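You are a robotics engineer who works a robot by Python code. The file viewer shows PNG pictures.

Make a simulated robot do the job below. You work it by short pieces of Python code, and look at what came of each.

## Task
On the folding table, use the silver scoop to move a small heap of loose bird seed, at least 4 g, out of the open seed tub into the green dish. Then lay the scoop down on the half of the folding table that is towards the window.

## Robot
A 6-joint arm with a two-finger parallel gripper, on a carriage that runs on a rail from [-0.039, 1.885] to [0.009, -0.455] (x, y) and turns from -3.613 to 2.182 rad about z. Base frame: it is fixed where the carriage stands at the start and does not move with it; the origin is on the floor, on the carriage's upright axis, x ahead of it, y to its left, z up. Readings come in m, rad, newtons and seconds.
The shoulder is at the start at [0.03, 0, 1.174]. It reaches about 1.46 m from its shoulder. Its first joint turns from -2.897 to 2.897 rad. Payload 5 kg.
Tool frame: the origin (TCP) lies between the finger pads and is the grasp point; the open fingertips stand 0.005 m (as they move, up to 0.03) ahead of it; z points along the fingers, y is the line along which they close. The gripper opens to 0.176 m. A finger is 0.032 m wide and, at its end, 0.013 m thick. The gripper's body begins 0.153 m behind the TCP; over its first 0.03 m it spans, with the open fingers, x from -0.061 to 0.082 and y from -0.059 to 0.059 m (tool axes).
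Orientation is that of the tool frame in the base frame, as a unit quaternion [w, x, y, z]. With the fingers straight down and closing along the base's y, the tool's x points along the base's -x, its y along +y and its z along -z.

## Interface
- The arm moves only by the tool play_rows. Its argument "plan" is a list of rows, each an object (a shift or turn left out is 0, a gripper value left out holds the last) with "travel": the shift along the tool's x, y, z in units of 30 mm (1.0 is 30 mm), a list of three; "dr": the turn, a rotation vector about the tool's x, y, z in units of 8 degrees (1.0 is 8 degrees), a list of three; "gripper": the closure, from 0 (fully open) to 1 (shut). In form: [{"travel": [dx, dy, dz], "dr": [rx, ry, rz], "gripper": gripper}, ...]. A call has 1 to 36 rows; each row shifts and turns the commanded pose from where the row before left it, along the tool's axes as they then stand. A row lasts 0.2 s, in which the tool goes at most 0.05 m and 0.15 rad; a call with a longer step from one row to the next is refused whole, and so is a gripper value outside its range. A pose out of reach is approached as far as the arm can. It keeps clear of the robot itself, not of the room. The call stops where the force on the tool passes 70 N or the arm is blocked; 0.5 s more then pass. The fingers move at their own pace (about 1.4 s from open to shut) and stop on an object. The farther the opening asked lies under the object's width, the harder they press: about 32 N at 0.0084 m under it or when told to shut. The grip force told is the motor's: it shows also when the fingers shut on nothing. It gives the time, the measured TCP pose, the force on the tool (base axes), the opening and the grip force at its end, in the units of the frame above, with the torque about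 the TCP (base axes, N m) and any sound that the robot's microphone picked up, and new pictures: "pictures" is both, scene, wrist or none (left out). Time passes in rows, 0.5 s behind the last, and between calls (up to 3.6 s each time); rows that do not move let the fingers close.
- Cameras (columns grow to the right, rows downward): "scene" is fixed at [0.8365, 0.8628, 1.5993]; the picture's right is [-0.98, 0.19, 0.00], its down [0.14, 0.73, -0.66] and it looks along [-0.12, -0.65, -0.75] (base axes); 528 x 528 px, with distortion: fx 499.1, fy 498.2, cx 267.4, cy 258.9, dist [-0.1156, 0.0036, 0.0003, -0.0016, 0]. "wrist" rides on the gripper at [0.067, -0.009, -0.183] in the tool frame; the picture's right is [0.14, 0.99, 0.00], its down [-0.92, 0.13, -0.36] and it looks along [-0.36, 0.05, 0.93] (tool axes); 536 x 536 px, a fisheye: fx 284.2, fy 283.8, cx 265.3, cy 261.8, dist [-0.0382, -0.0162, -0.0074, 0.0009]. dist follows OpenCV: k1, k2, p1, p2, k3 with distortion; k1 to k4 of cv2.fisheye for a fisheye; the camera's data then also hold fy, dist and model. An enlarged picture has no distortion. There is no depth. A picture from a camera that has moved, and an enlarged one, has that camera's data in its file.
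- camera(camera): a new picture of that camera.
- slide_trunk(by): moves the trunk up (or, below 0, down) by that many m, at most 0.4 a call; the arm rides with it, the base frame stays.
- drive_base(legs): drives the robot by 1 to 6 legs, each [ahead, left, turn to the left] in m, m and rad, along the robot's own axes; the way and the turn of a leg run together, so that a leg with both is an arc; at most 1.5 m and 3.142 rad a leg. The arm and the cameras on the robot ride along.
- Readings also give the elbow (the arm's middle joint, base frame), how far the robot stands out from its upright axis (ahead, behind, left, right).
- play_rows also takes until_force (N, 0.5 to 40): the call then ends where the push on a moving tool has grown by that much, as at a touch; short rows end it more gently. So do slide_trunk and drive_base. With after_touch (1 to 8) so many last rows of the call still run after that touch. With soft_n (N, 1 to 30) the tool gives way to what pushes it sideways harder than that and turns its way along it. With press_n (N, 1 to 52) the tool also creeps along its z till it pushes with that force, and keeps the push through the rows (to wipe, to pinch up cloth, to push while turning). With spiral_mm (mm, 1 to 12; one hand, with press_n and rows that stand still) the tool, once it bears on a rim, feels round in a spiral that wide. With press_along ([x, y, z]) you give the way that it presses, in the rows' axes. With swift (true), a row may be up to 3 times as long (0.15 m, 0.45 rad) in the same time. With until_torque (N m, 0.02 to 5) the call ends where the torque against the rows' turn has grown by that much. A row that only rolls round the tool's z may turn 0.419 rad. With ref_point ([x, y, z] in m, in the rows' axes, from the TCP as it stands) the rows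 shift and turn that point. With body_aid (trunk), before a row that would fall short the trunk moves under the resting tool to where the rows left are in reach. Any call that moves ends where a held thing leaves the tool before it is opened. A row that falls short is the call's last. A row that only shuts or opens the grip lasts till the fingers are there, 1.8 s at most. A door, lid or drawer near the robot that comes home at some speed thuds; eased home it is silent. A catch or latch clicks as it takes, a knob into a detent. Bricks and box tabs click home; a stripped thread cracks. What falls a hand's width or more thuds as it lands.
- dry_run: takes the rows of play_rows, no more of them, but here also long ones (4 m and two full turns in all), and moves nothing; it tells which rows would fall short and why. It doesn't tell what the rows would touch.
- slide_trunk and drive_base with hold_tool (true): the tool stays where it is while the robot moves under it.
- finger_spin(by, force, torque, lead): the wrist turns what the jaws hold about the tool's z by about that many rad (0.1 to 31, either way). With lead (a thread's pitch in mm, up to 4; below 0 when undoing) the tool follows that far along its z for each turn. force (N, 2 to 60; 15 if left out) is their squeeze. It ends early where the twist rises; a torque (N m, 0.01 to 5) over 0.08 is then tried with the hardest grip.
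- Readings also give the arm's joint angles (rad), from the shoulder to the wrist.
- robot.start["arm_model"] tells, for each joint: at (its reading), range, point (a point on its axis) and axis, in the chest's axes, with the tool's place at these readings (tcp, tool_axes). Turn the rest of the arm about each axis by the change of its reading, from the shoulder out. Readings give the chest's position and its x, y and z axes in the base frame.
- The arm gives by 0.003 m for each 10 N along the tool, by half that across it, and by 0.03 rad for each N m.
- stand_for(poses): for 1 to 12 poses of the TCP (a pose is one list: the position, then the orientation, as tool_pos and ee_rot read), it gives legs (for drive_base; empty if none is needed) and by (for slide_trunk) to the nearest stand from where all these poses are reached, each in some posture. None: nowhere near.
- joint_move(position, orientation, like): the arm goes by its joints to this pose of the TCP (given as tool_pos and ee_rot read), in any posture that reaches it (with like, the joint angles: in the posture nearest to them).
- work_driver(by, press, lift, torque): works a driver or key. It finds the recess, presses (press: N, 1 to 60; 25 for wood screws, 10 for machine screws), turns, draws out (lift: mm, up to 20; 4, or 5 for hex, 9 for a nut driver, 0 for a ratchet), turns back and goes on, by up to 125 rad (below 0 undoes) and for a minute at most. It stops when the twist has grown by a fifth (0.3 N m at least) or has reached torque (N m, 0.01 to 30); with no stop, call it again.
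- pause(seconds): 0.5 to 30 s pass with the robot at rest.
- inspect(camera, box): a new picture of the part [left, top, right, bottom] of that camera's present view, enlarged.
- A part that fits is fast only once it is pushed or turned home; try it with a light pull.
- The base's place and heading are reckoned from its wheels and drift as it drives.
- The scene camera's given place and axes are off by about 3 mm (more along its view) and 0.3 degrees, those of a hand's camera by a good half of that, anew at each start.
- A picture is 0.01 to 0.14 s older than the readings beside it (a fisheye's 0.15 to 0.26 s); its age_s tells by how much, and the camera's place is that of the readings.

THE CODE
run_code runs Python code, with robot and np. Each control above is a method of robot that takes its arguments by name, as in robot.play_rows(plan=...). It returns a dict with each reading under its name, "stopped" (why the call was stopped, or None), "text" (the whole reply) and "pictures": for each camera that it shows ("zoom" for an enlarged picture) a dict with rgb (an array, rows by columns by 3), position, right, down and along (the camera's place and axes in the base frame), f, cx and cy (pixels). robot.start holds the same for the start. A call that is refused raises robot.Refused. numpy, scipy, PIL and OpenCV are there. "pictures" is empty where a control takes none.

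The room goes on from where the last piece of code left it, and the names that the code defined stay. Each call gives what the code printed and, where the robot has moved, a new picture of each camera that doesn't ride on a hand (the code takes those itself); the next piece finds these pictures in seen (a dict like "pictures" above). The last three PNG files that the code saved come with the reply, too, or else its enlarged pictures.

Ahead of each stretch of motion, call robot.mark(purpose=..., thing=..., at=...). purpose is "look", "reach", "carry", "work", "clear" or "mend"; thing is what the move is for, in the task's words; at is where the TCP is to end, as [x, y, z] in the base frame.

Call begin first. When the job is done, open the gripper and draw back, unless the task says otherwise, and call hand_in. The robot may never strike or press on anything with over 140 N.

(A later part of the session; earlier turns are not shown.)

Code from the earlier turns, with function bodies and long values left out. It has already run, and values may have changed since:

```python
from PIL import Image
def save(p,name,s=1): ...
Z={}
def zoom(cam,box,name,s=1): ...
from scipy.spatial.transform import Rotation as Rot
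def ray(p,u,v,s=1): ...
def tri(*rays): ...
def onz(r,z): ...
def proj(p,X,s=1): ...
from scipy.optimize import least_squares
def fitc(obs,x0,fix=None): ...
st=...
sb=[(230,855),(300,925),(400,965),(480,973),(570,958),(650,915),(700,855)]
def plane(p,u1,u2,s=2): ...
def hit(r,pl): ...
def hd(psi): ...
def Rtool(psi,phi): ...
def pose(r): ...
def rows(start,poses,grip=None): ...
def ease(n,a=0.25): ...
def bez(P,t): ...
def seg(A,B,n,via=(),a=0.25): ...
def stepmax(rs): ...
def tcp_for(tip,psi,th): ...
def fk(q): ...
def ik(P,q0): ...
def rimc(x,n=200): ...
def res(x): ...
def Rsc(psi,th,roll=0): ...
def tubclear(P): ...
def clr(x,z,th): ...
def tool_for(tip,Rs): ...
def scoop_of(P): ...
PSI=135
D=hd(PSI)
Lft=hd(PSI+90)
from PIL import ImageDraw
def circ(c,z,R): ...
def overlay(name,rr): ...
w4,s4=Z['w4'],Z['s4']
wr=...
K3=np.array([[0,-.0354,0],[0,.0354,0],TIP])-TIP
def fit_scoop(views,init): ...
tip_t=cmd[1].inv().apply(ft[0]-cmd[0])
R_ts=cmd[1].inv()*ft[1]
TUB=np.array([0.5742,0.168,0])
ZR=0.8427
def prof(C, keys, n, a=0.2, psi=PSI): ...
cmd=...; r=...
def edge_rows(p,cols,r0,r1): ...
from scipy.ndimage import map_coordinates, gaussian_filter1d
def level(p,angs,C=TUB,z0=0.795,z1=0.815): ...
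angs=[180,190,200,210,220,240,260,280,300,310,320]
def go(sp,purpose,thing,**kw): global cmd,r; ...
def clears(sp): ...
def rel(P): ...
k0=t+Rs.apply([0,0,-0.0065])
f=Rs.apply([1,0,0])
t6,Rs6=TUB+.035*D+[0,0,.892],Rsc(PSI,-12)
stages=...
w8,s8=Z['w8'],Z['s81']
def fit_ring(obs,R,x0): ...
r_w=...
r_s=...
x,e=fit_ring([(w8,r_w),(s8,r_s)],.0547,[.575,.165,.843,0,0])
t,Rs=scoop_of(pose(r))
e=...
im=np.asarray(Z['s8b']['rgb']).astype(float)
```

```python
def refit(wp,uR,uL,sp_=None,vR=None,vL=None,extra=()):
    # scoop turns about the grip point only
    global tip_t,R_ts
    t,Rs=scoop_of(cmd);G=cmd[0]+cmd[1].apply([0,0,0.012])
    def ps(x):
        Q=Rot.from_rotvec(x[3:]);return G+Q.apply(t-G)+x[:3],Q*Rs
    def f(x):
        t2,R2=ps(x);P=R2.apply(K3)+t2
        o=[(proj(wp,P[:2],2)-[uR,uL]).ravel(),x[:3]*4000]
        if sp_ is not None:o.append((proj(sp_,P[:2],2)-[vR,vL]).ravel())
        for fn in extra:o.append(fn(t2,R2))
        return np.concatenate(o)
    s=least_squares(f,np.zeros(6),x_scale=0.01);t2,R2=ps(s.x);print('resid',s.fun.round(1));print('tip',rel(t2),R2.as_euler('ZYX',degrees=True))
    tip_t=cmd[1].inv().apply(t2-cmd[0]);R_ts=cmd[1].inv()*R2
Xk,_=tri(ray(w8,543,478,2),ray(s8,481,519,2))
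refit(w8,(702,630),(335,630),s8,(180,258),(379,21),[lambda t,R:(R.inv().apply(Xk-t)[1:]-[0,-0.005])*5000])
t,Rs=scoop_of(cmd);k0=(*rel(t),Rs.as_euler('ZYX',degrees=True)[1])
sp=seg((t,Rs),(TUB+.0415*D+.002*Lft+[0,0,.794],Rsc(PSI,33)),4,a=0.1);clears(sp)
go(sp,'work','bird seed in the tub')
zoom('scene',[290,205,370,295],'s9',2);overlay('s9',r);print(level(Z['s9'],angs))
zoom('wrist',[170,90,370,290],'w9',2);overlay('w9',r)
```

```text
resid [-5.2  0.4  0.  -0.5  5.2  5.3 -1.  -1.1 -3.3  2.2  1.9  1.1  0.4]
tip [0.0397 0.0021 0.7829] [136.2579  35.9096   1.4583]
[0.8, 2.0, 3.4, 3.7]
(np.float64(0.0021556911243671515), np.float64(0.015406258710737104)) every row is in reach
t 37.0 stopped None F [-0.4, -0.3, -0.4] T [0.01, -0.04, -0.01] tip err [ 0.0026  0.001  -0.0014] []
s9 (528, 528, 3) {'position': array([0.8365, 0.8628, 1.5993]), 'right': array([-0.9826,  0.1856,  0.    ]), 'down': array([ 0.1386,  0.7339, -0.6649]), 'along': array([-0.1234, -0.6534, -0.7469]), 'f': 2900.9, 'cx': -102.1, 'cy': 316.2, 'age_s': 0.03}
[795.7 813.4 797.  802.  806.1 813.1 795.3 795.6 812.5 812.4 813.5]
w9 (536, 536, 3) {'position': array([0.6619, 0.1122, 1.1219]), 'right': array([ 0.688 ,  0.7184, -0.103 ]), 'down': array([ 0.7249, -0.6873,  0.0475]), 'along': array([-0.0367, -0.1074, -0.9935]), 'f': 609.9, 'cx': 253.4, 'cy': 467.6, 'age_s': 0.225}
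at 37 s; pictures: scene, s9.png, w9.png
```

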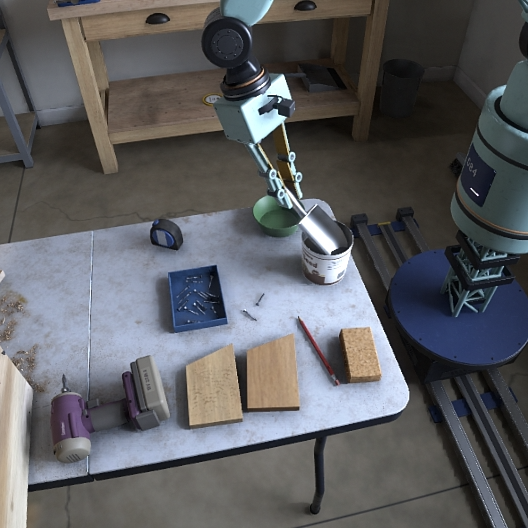

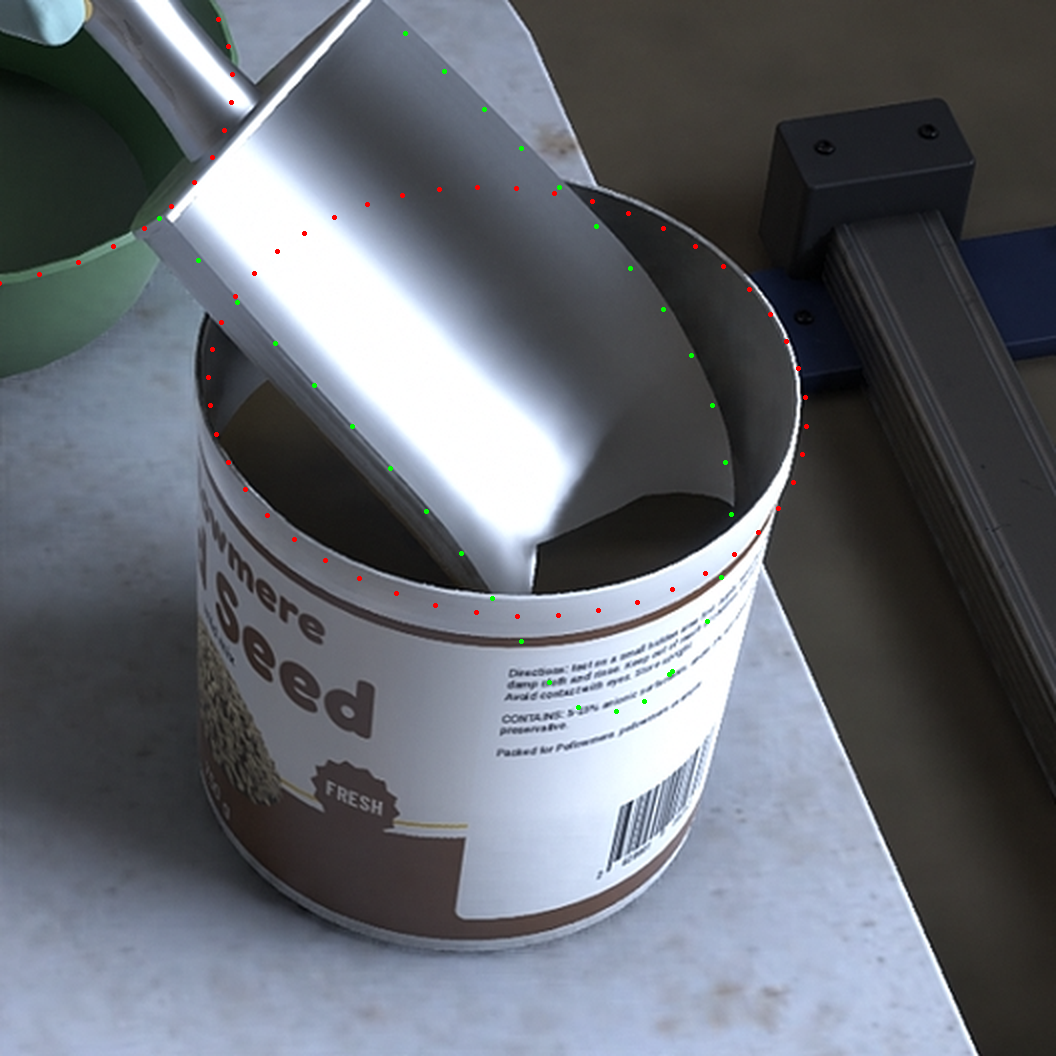

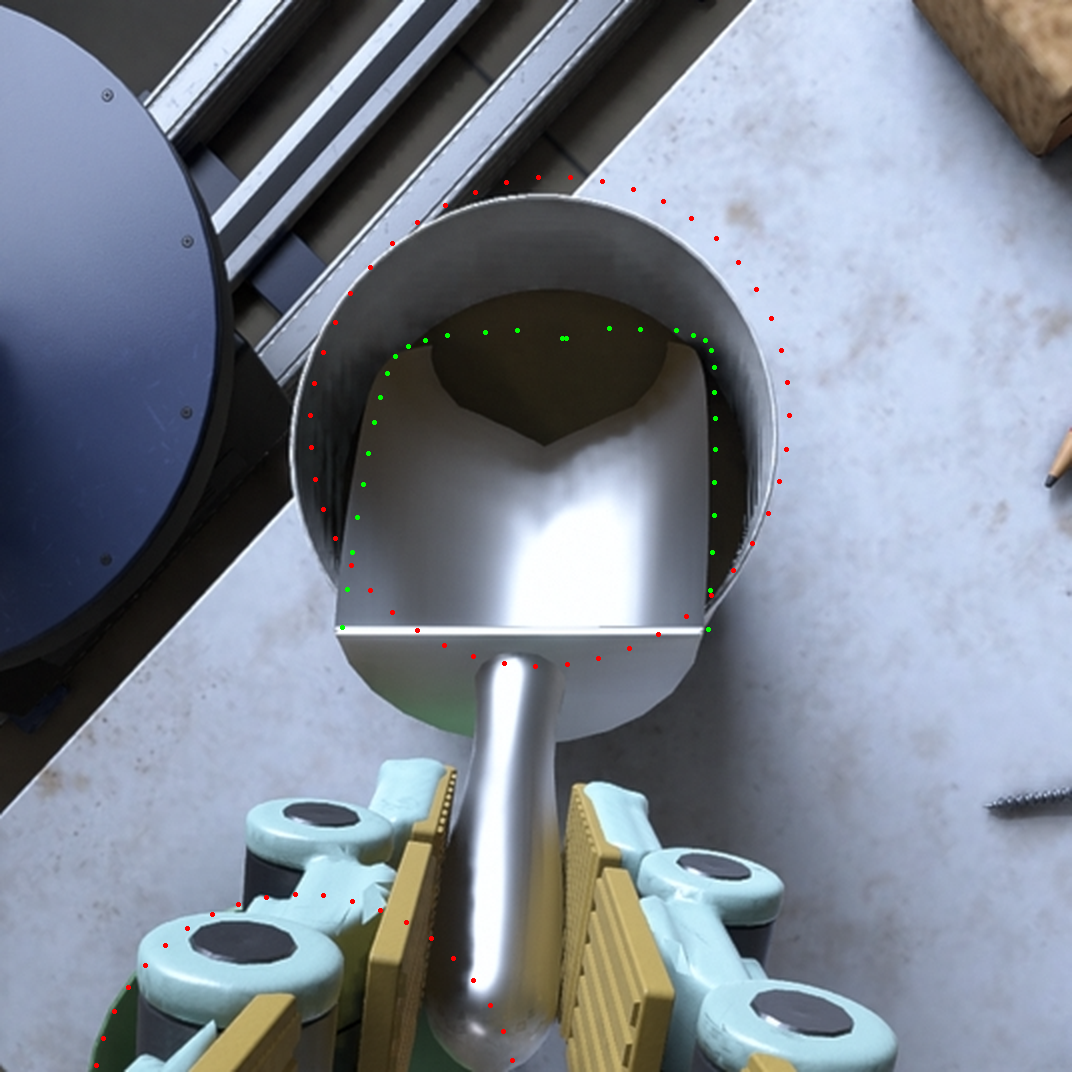

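```python
w9,s9=Z['w9'],Z['s9']
def snap_ring(p,ring,ctr,skip=None,rad=9):
    # outermost bright rim line along the normal
    im=np.asarray(p['rgb']).astype(float).mean(2);uv=proj(p,ring);c0=proj(p,ctr)[0];o=[]
    for u in uv:
        n=(u-c0)/np.linalg.norm(u-c0);s=np.arange(-rad,rad,0.1);q=u+s[:,None]*n
        pr=map_coordinates(im,[q[:,1],q[:,0]],order=3);g=-gaussian_filter1d(pr,8,order=2);o.append((q[g.argmax()]+.5)*2-.5)
    return np.array(o)
def tubpose(wp,sp_,c0=(.575,.165)):
    def arc(a0,a1): t=np.radians(np.arange(a0,a1,6));return np.stack([c0[0]+.054*np.cos(t),c0[1]+.054*np.sin(t),.8435+0*t],1)
    C=np.array([*c0,.8435]);ob=[(wp,snap_ring(wp,arc(15,255),C)),(sp_,snap_ring(sp_,arc(-10,220),C))]
    def f(x):
        n=np.array([x[3],x[4],1.]);n/=np.linalg.norm(n)
        return np.array([np.linalg.norm(hit(ray(p,*u,2),(x[:3],n))-x[:3])-x[5] for p,pts in ob for u in pts])
    s=least_squares(f,[*C,0,0,.054],loss='soft_l1',f_scale=0.0003);return s.x,np.median(np.abs(s.fun))
for a_,b_,c0 in [('w5','s5',TUB[:2]),('w7','s7',TUB[:2]),('w8','s81',(.5759,.1636)),('w9','s9',(.5755,.164))]: print(a_,tubpose(Z[a_],Z[b_],c0))
Xk,e=tri(ray(w9,545,446,2),ray(s9,537,544,2));print(rel(Xk),e)
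print('R',rel(tri(ray(w9,702,630,2),ray(s9,170,220,2))[0]))
p_=robot.pause(seconds=1.0);print(p_['text'])
zoom('scene',[295,245,360,295],'s9b',2)
```

```text
w5 (array([ 0.5752,  0.1688,  0.8436, -0.0141,  0.0048,  0.0546]), np.float64(0.0001540548237814049))
w7 (array([ 0.5746,  0.1693,  0.8435,  0.0006, -0.0034,  0.0542]), np.float64(0.00011394699722187124))
w8 (array([ 0.5752,  0.1632,  0.8432,  0.0155, -0.0411,  0.0549]), np.float64(0.00023213098364831958))
w9 (array([ 0.5744,  0.162 ,  0.8416,  0.0004, -0.0184,  0.0549]), np.float64(0.00013263471383827968))
[0.0084 0.0031 0.8049] [0.0002, 0.0002]
R [-0.0537 -0.0339  0.8845]
time_s: 38.0
tool_pos: [0.6519, 0.0948, 0.9287]
ee_rot: [-0.167, 0.438, 0.883, 0.002]
wrist_force: [-0.4, -1.1, -1.2]
mean force: [-0.07, 0.17, -1.2]
torque: [-0.04, -0.03, 0.01]
opening: 0.0214
finger_force: 31.6
joint angles: [-0.063, 0.712, 0.0, 1.936, 0.234, 0.803, 0.792]
elbow: [0.4862, 0.0284, 1.6355]
trunk travel left (down, up): [-0.14, 0.21]
robot x, y, heading: [0.001, 0.0029, 0.002]
stands out: [0.812, 0.247, 2.118, 0.687]
chest position: [0.0008, 0.0009, 1.1718]
chest axes: [[1.0, 0.0, 0.0], [0.0, 1.0, 0.0], [0.0, 0.0, 1.0]]
s9b (528, 528, 3) {'position': array([0.8365, 0.8628, 1.5993]), 'right': array([-0.9826,  0.1856,  0.    ]), 'down': array([ 0.1386,  0.7339, -0.6649]), 'along': array([-0.1234, -0.6534, -0.7469]), 'f': 4024.6, 'cx': -222.7, 'cy': 174.0, 'age_s': 0.026}
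at 38 s; pictures: scene, s9b.png
```

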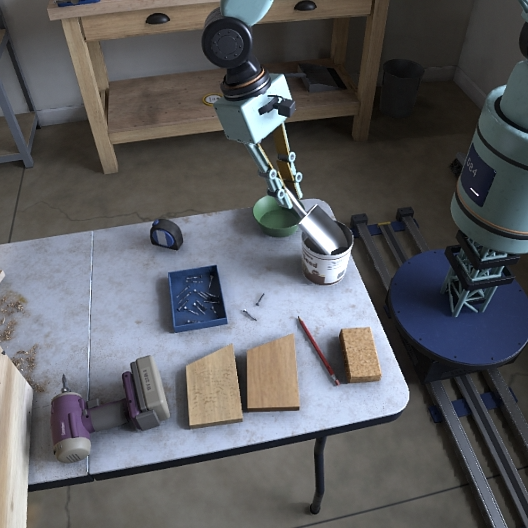

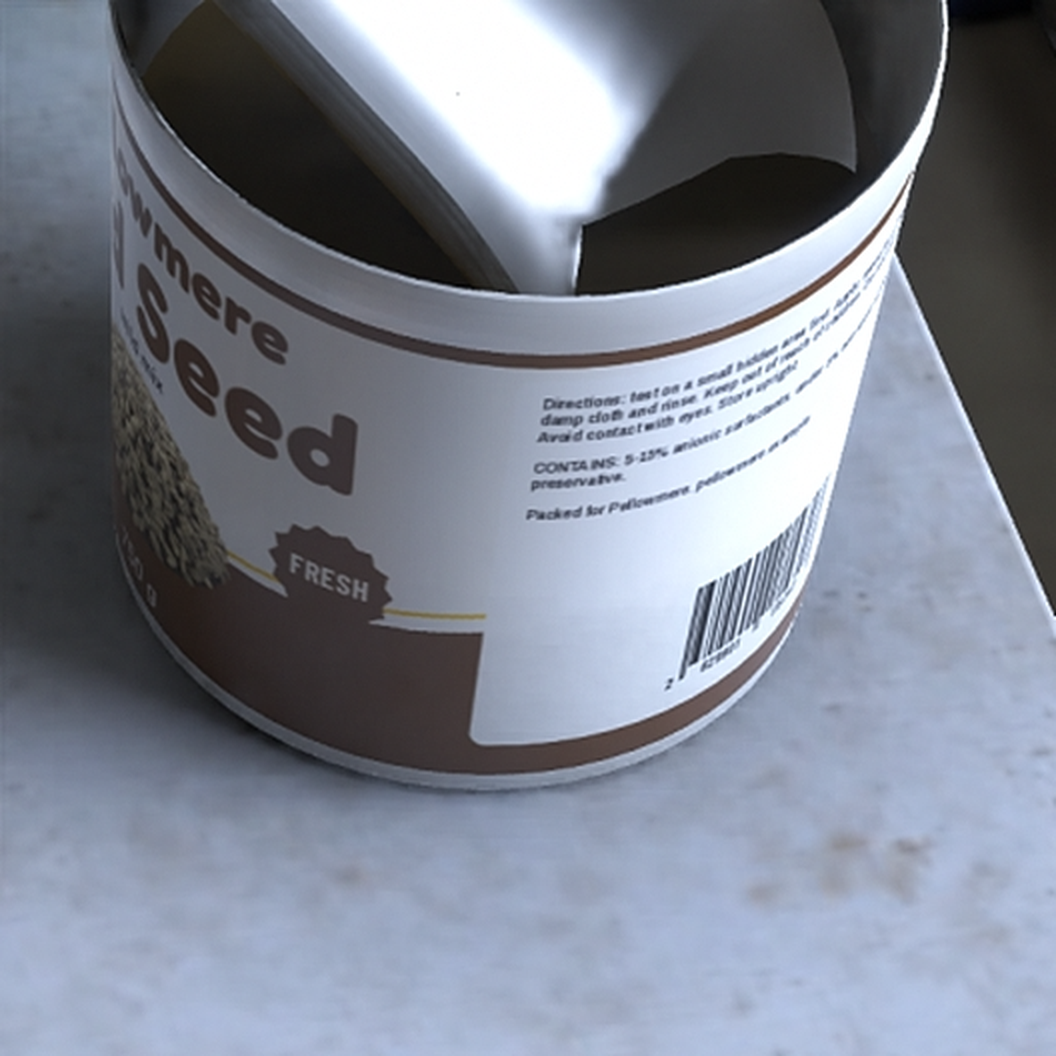

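```python
def tub_xy(sp_,c0):
    def arc(a0,a1): t=np.radians(np.arange(a0,a1,4));return np.stack([c0[0]+.054*np.cos(t),c0[1]+.054*np.sin(t),ZR+0*t],1)
    pts=snap_ring(sp_,arc(-10,215),np.array([c0[0],c0[1],ZR]),rad=6);P=np.array([onz(ray(sp_,*u,2),ZR) for u in pts])
    s=least_squares(lambda x:np.hypot(P[:,0]-x[0],P[:,1]-x[1])-x[2],[c0[0],c0[1],.054],loss='soft_l1',f_scale=0.0002);return s.x,np.median(np.abs(s.fun))
for n,c0 in [('s_tub2',TUB),('s7',TUB),('s80',(.575,.163)),('s9',(.575,.163))]:
    x,e=tub_xy(Z[n],c0);print(n,x,round(e,5),level(Z[n],[290,295,300,305,310,315,320],C=x))
im=np.asarray(Z['s9']['rgb']).astype(float)[80:330,80:420];Image.fromarray((255*(im/255)**0.55).astype(np.uint8)).resize((1190,875),Image.LANCZOS).save('t1.png')
zoom('wrist',[215,115,335,235],'w9b',2)
im=np.asarray(Z['w9b']['rgb']).astype(float);Image.fromarray((255*(im/255)**0.55).astype(np.uint8)).resize((1072,1072),Image.LANCZOS).save('w9b.png')
```

```text
s_tub2 [0.5741 0.1685 0.0542] 9e-05 [805.6 805.7 805.6 805.6 805.6 805.6 805.5]
s7 [0.5743 0.1684 0.0544] 0.00012 [797.3 799.4 812.  804.9 805.  805.  805. ]
s80 [0.5751 0.1624 0.0547] 0.00016 [795.8 796.  802.9 812.6 813.  802.8 802.7]
s9 [0.5748 0.1627 0.0545] 9e-05 [797.4 802.6 812.4 804.8 804.9 804.8 804.8]
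w9b (536, 536, 3) {'position': array([0.6617, 0.1126, 1.122 ]), 'right': array([ 0.6874,  0.719 , -0.1034]), 'down': array([ 0.7255, -0.6865,  0.0487]), 'along': array([-0.0359, -0.1085, -0.9934]), 'f': 1075.0, 'cx': 224.3, 'cy': 637.9, 'age_s': 0.221}
at 38 s; pictures: t1.png, w9b.png
```

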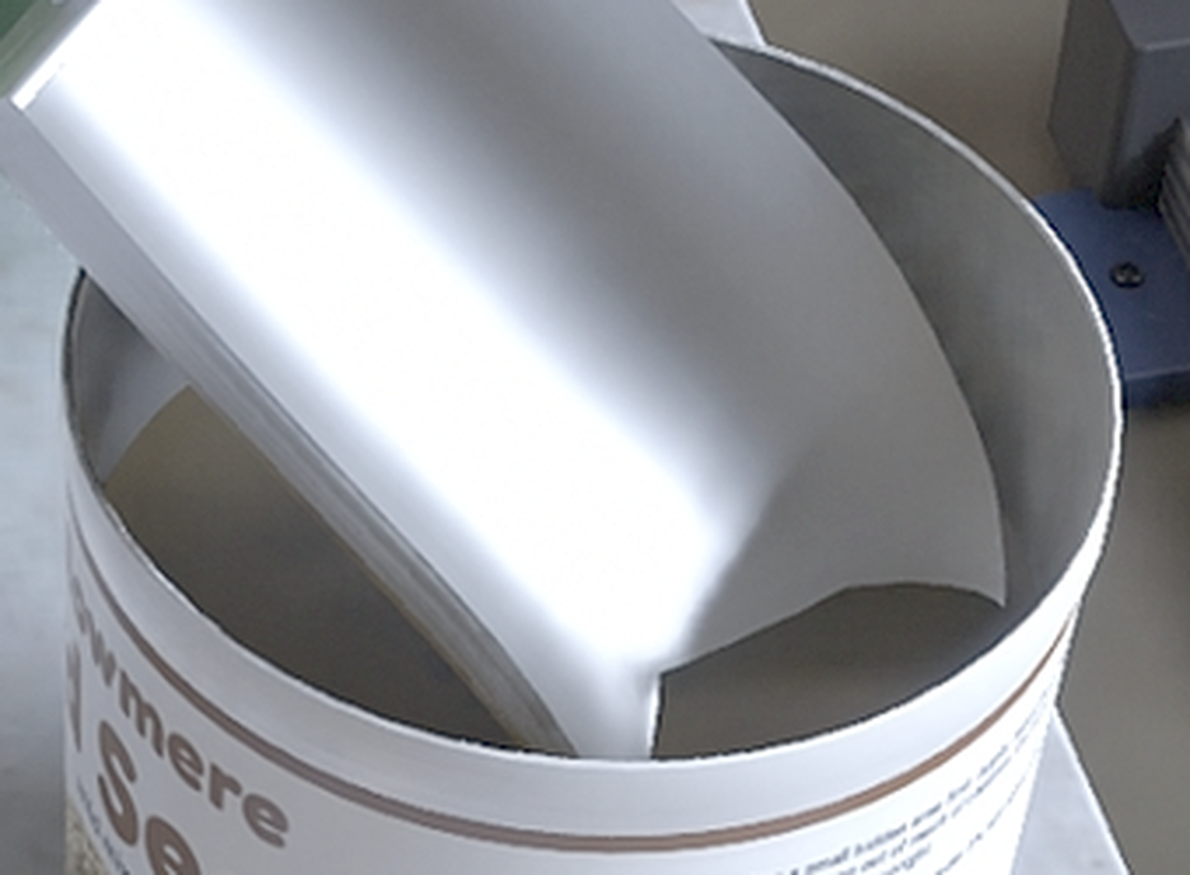

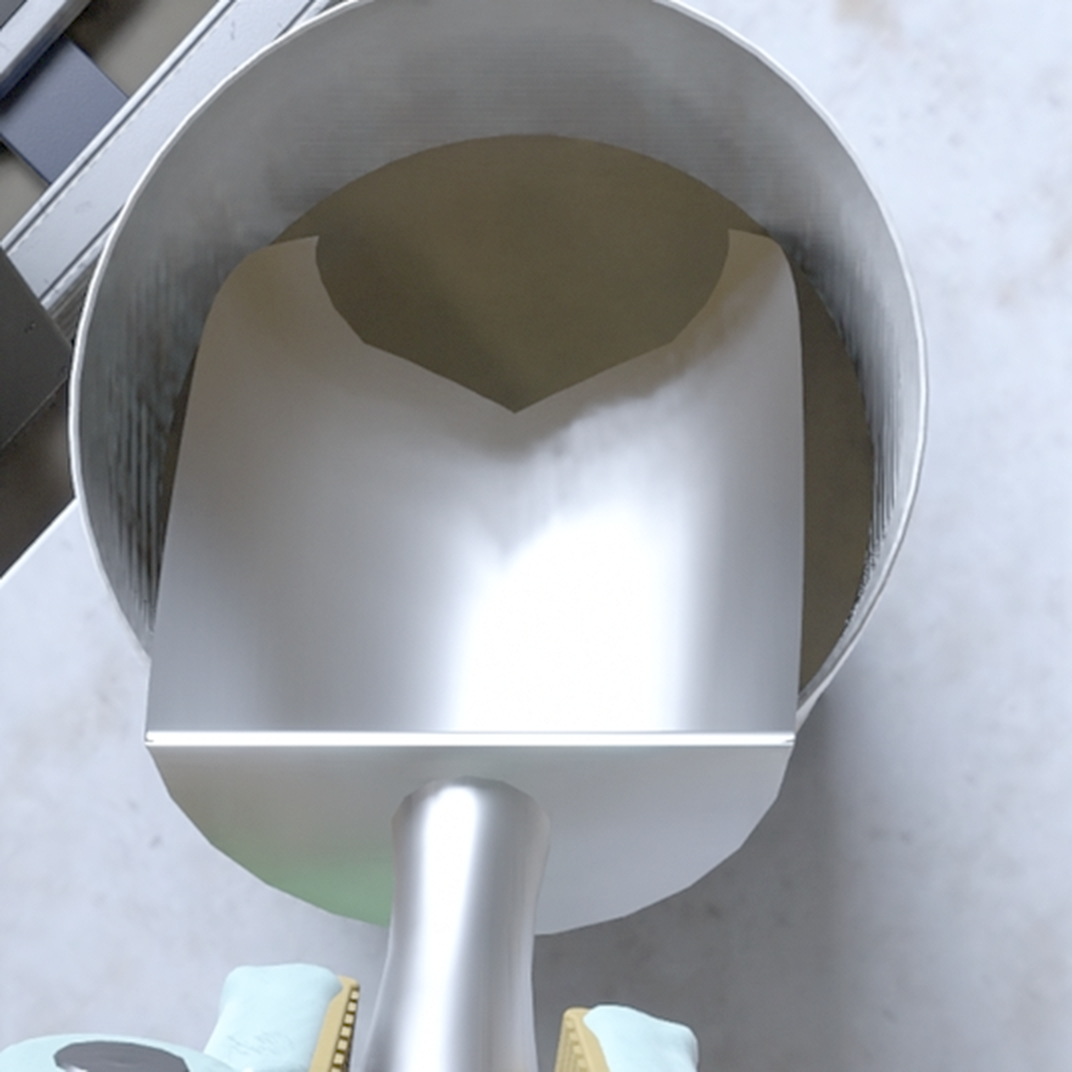

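```python
tiles=[]
for n,c0 in [('s7',TUB),('s80',(.575,.163)),('s81',(.575,.162)),('s9',(.575,.163))]:
    x,e=tub_xy(Z[n],c0);print(n,x,level(Z[n],[185,190,195,200,205,310,315,320,325],C=x))
    im=np.asarray(Z[n]['rgb']).astype(float);im=Image.fromarray((255*(im/255)**0.5).astype(np.uint8)).resize((528*4,528*4),Image.LANCZOS);dr=ImageDraw.Draw(im)
    for u,v in proj(Z[n],circ(x,.805,.0516),4): dr.ellipse([u-1.5,v-1.5,u+1.5,v+1.5],fill='red')
    A_=np.asarray(im);tiles.append(np.hstack([A_[700:1000,370:770],A_[800:1100,1000:1650]]))
Image.fromarray(np.vstack(tiles)).save('t1.png')
```

```text
s7 [0.5743 0.1684 0.0544] [805.7 805.7 805.7 805.7 805.7 805.  805.  805.  795.6]
s80 [0.5751 0.1624 0.0547] [806.6 806.4 806.3 806.  814.1 813.  802.8 802.7 808.8]
s81 [0.5756 0.1612 0.0548] [806.6 797.5 812.1 812.3 814.  802.6 802.5 802.2 808.4]
s9 [0.5748 0.1627 0.0545] [795.5 814.1 814.  801.8 796.9 804.9 804.8 804.8 807.6]
at 38 s; pictures: t1.png
```

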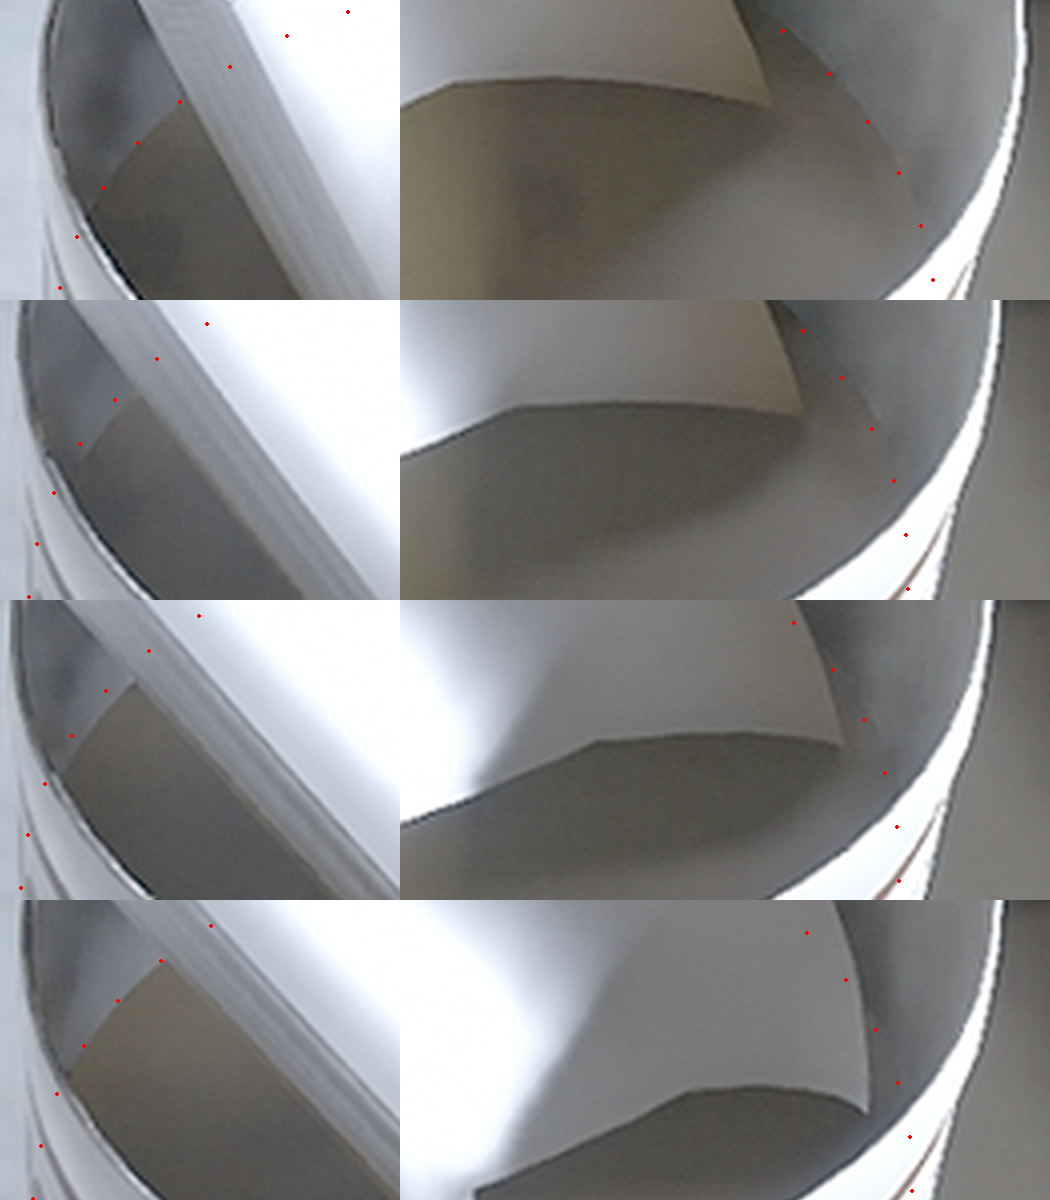

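```python
from scipy.ndimage import gaussian_filter
C0=np.array([0.5741,0.1685,0.738])
aa,zz=np.meshgrid(np.radians(np.arange(-5,145,0.7)),np.arange(0.002,0.1045,0.0005))
RR=0.0506+(0.0545-0.0506)*zz/0.1047
surf=np.stack([RR*np.cos(aa),RR*np.sin(aa),zz],-1).reshape(-1,3)
aa2,dr2=np.meshgrid(np.radians(np.r_[np.arange(145,235,0.5),np.arange(-30,-5,0.5)]),np.arange(0,0.002,0.0004))
def samp(p,P,sg):
    im=gaussian_filter(np.asarray(p['rgb']).astype(float).mean(2),sg);im=im-gaussian_filter(im,sg*5);uv=proj(p,P);return im,map_coordinates(im,[uv[:,1],uv[:,0]],order=1)
def regtub(p,x0):
    x=np.array(x0,float)
    for sg in (4,2,1):
        _,ref=samp(Z['s_tub2'],surf+C0,sg);im,_=samp(p,surf+C0,sg)
        def f(x):
            uv=proj(p,Rot.from_rotvec(x[2:]).apply(surf)+C0+[x[0],x[1],0.05*np.hypot(x[2],x[3])]);return map_coordinates(im,[uv[:,1],uv[:,0]],order=1)-ref
        x=least_squares(f,x,x_scale=[.001,.001,.01,.01,.01],diff_step=None,loss='soft_l1',f_scale=5).x
    return x
def level2(p,x,angs):
    im=np.asarray(p['rgb']).astype(float);o=[];zs=np.arange(0.798,0.809,0.0001);Q=Rot.from_rotvec([x[2],x[3],0])
    for an in angs:
        pr=0
        for da in np.linspace(-2.5,2.5,9):
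            R=0.0516+(zs-0.805)*0.045;t=np.radians(an+da)
            uv=proj(p,Q.apply(np.stack([R*np.cos(t),R*np.sin(t),zs-0.738],1))+C0+[x[0],x[1],0.05*np.hypot(x[2],x[3])])
            pr=pr+map_coordinates(im[:,:,2],[uv[:,1],uv[:,0]],order=1)
        o.append(round(zs[gaussian_filter1d(pr,5,order=1).argmax()]*1000,1))
    return np.array(o)
XT={}
for n,x0 in [('s_tub3',[0,0,0,0,0]),('s7',[0,0,0,0,0]),('s80',[.001,-.005,.001,.001,0.02]),('s81',[.001,-.005,.001,.001,0]),('s9',[.001,-.005,.001,.001,0])]:
    x=regtub(Z[n],x0);XT[n]=x;print(n,x,level2(Z[n],x,[180,185,190,195,200,310,315,320]))
tiles=[]
for n in ['s7','s80','s81']:
    im=np.asarray(Z[n]['rgb']).astype(float)[185:300,300:400];im=np.clip((im-20)/70,0,1)*255
    tiles.append(np.asarray(Image.fromarray(im.astype(np.uint8)).resize((400,460),Image.LANCZOS)))
t2=[]
for n in ['s7','s80','s81']:
    im=np.asarray(Z[n]['rgb']).astype(float)[165:280,90:190];im=np.clip((im-10)/80,0,1)*255
    t2.append(np.asarray(Image.fromarray(im.astype(np.uint8)).resize((400,460),Image.LANCZOS)))
Image.fromarray(np.vstack([np.hstack(tiles),np.hstack(t2)])).save('t1.png')
```

```text
s_tub3 [-0.     -0.     -0.0001  0.     -0.0001] [805.  805.2 805.3 805.4 805.4 805.6 805.6 805.5]
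s7 [-0.      0.     -0.0003  0.0001 -0.0001] [807.2 805.3 805.3 805.4 805.5 805.4 805.5 805.6]
s80 [ 0.0002 -0.0042  0.0076  0.0067  0.0373] [805.9 805.4 805.5 805.7 805.6 804.7 805.3 805.4]
s81 [ 0.0006 -0.005   0.0093  0.0066  0.0172] [805.4 805.1 808.2 798.7 799.4 805.5 805.6 805.6]
s9 [ 0.0005 -0.0056 -0.0001 -0.0005  0.0194] [807.6 808.2 799.9 806.  801.7 805.5 805.5 805.5]
at 38 s; pictures: t1.png
```

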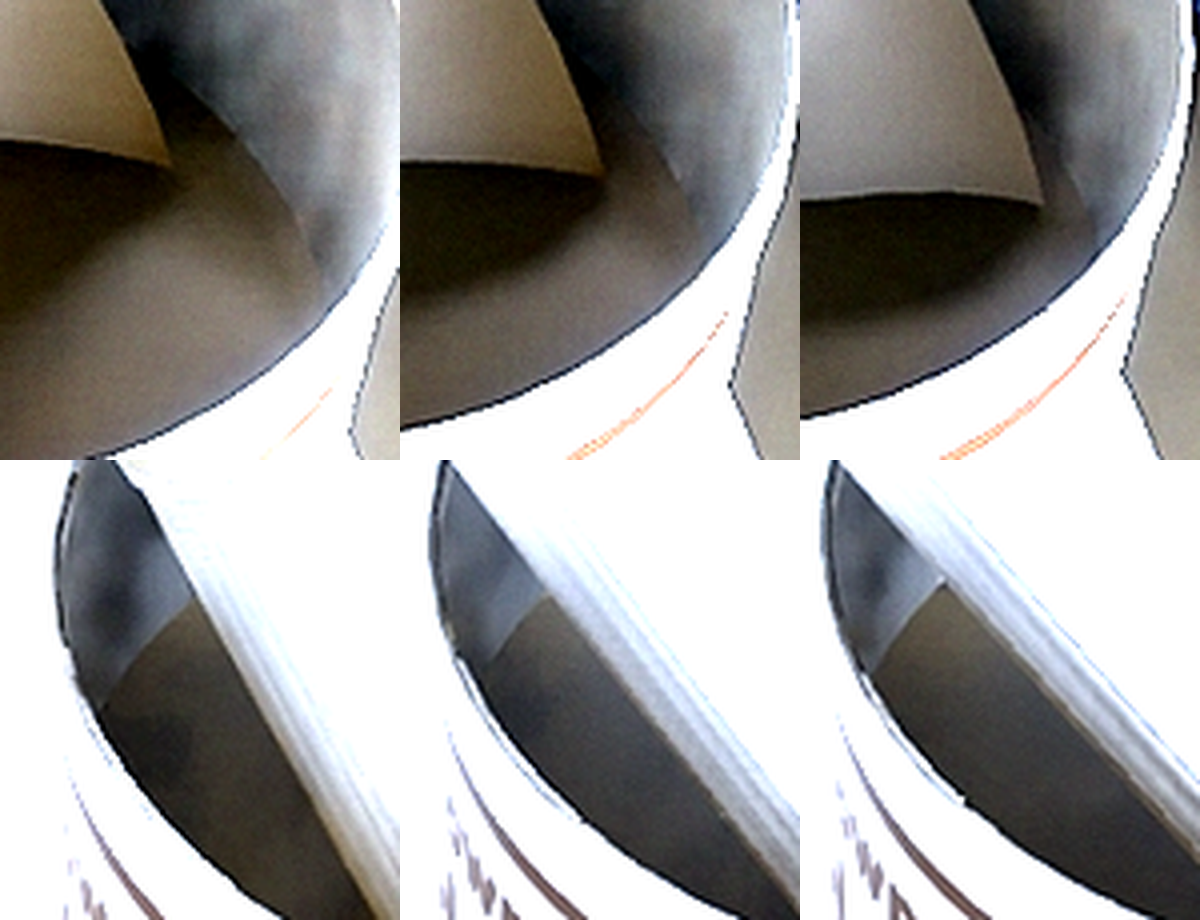

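```python
TUB=np.array([0.5747,0.1624,0])
XR=tri(ray(w9,702,630,2),ray(s9,170,220,2))[0]
refit(w9,(702,630),(335,630),extra=[lambda t,R:(R.inv().apply(Xk-t)[1:]-[0,-0.005])*5000,lambda t,R:(proj(s9,R.apply(K3[0])+t,2)[0]-[170,220])])
def look(n,box=[290,205,370,295]):
    zoom('scene',box,'s'+n,2);overlay('s'+n,r)
    x=regtub(Z['s'+n],[TUB[0]-.5742,TUB[1]-.168,.001,.001,.02]);XT[n]=x;print('tub',x,level2(Z['s'+n],x,[185,190,200,230,260,300,310,315,320]))
    zoom('wrist',[170,90,370,290],'w'+n,2);overlay('w'+n,r)
def zoom(cam,box,name,s=1):
    p=robot.inspect(camera=cam,box=box)['pictures']['zoom']; Z[name]=p; save(p,name+'.png',s); return p
sp=seg(scoop_of(cmd),(TUB+.046*D+[0,0,.801],Rsc(PSI,27.5)),4,a=0.1);clears(sp)
go(sp,'work','bird seed in the tub',until_force=3)
look('10',[280,195,370,295])
```

```text
resid [-2.4 -2.4 -1.4 -1.9  3.1  2.5 -2.4  0.8  1.1 -2.6 -2.2]
tip [ 0.0428 -0.0003  0.7902] [135.7578  34.3076   0.8595]
[3.0, 2.9, 2.8, 2.5]
(np.float64(0.0040963489577052516), np.float64(0.033232160559140876)) every row is in reach
t 39.2 stopped None F [0.4, -0.3, -1.9] T [0.0, 0.01, 0.0] tip err [ 0.0008 -0.0008 -0.0017] []
tub [ 0.     -0.0055 -0.0002 -0.0006  0.0166] [799.4 804.9 801.9 808.1 798.  800.5 805.4 805.5 805.4]
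at 39 s; pictures: scene, s10.png, w10.png
```

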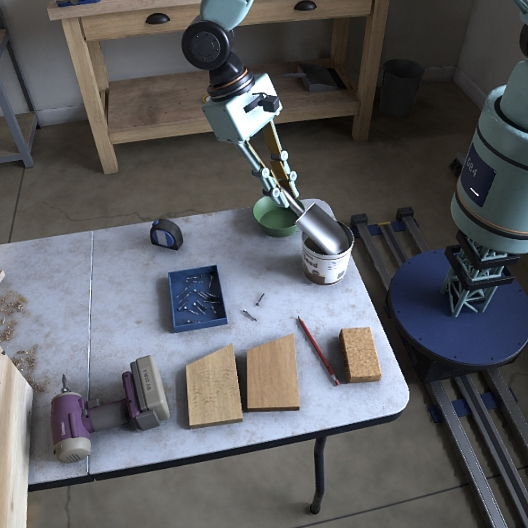

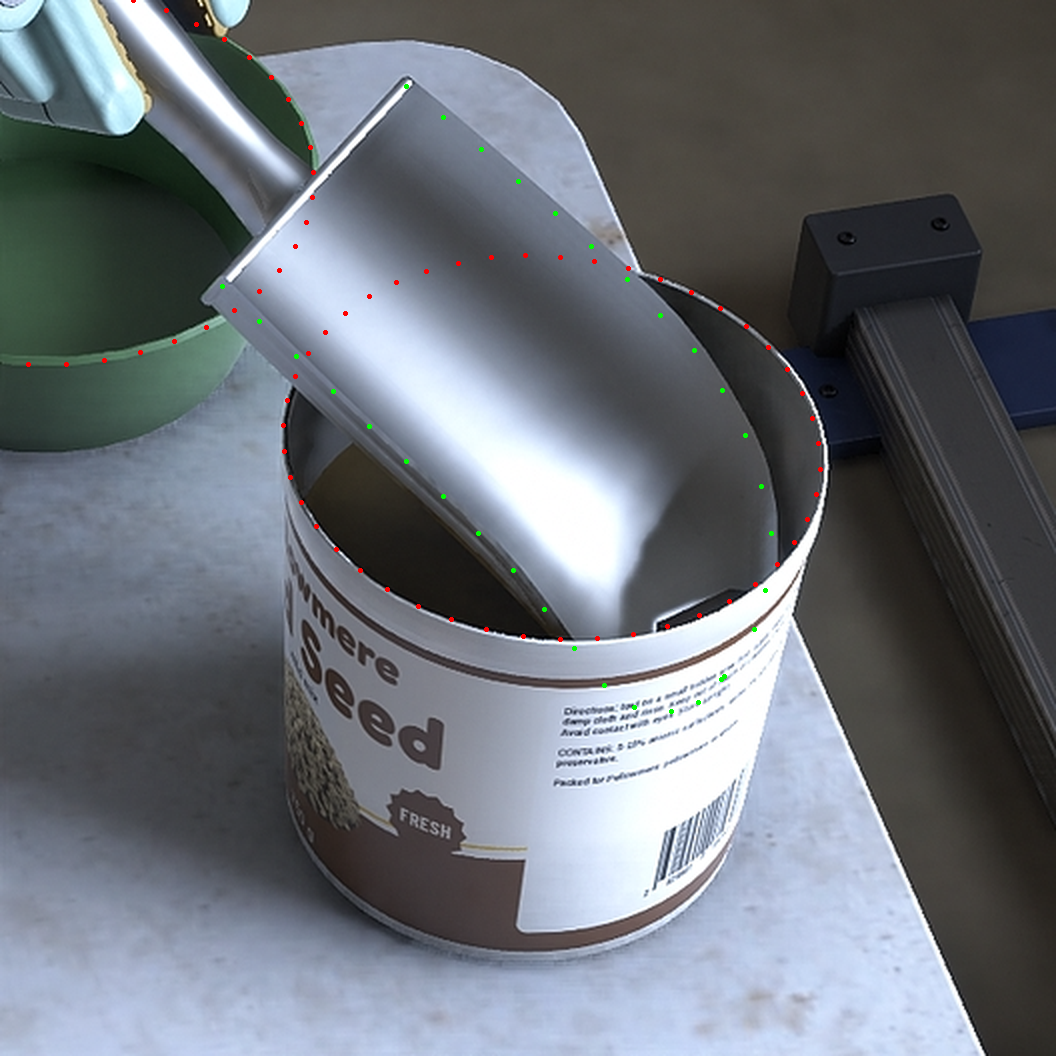

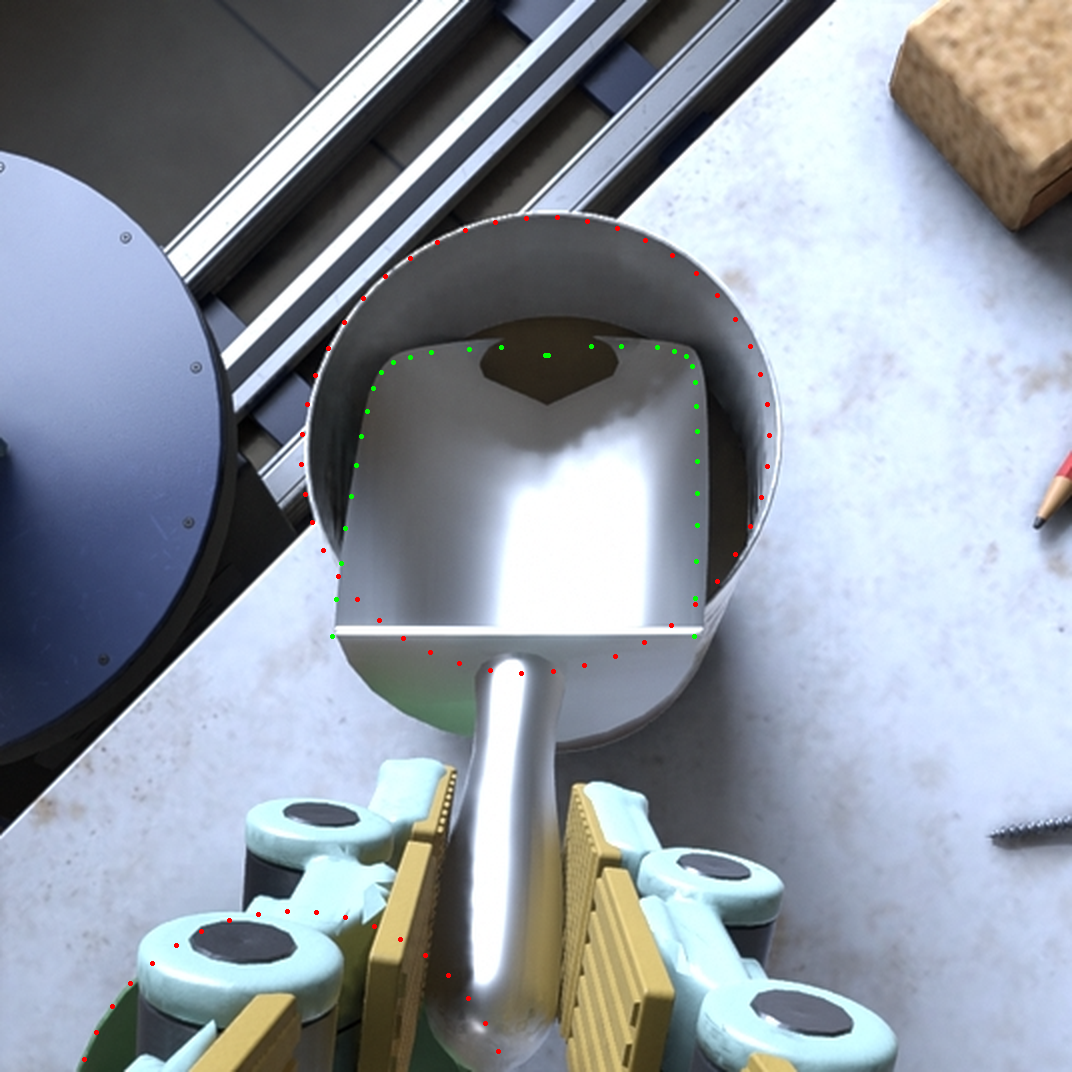

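```python
sp=prof(TUB,[(.046,0,.801,27.5),(.046,0,.817,20),(.044,0,.838,11)],4,a=0.15);clears(sp)
go(sp,'work','bird seed in the tub')
look('11',[270,185,370,295])
```

```text
[2.7, 3.6, 5.6, 7.5]
(np.float64(0.009732824648213734), np.float64(0.08487460972288957)) every row is in reach
t 40.6 stopped None F [-0.6, 0.7, -1.9] T [-0.05, -0.08, -0.03] tip err [ 0.0005 -0.0014 -0.0012] []
tub [ 0.     -0.0056 -0.0004 -0.0006  0.0161] [805.6 805.2 808.7 798.9 804.1 805.5 805.5 805.4 805.4]
at 41 s; pictures: scene, s11.png, w11.png
```

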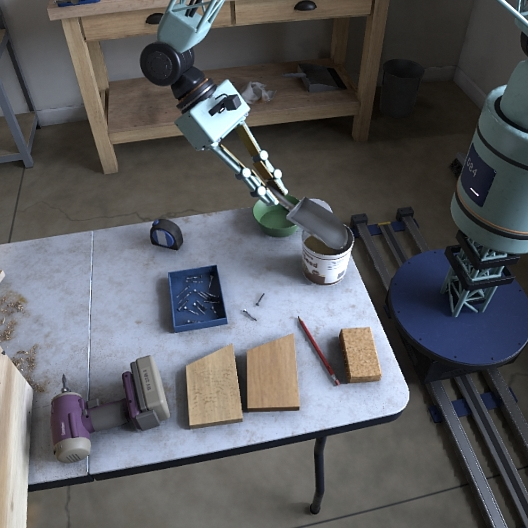

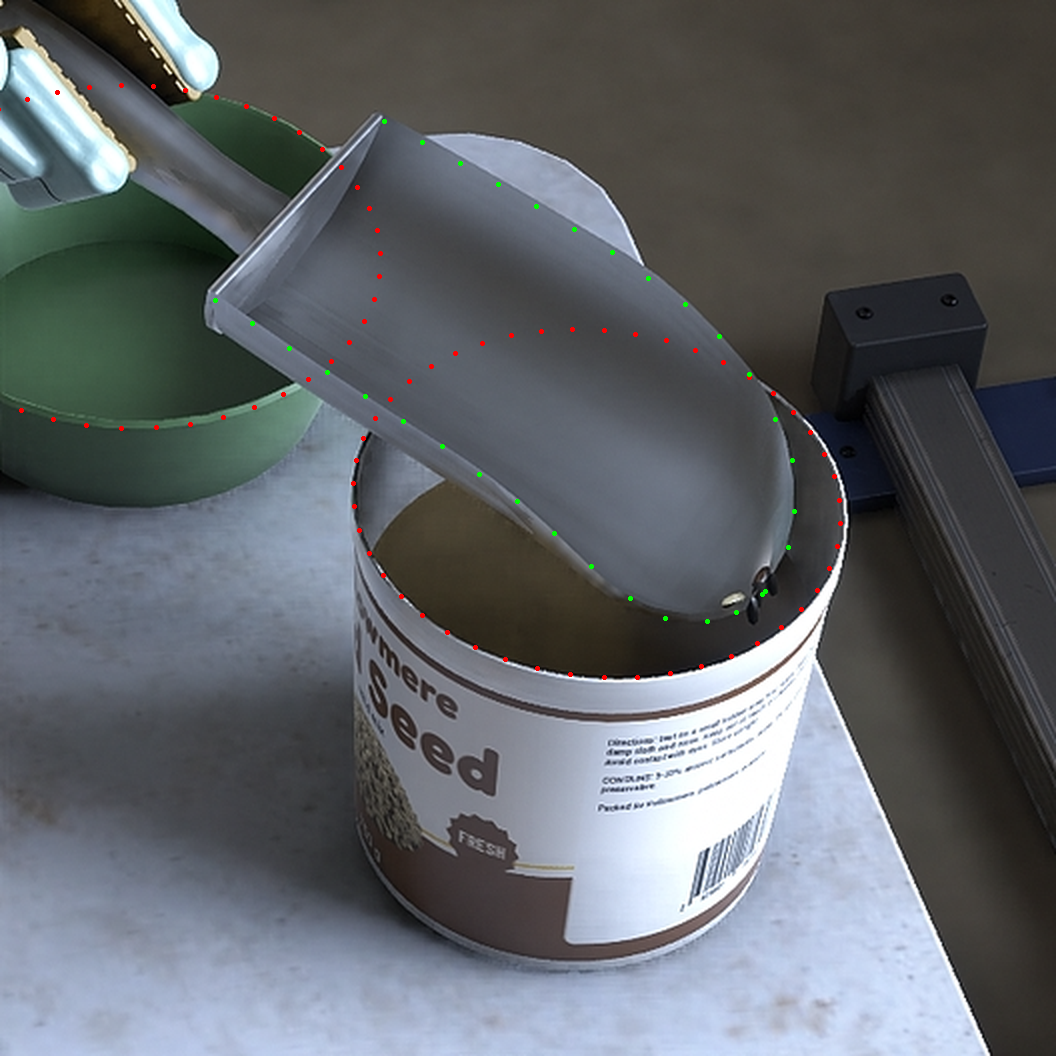

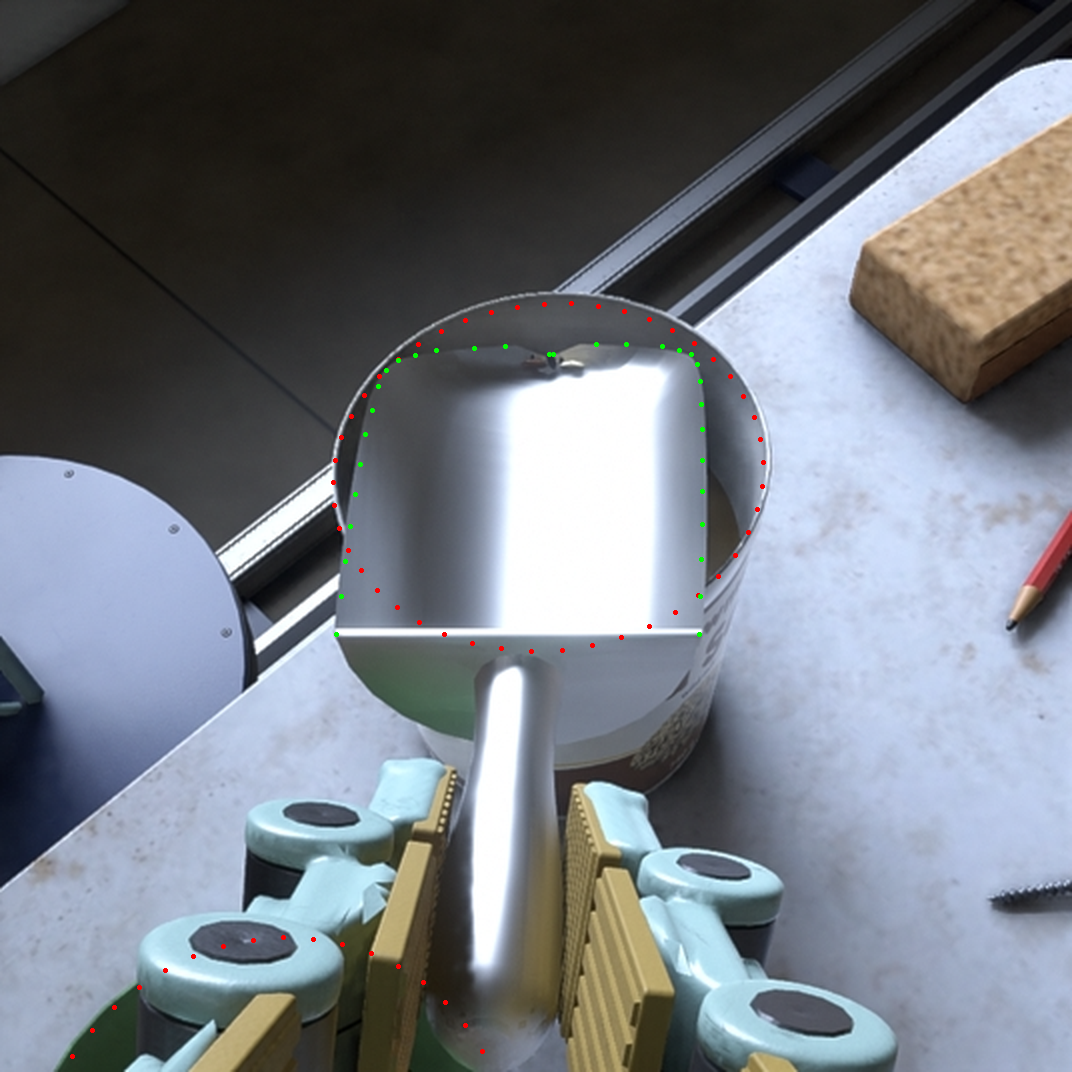

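```python
zoom('scene',[325,233,355,263],'s11b',2)
zoom('wrist',[262,125,312,175],'w11b',2)
```

```text
at 41 s; pictures: s11b.png, w11b.png
```

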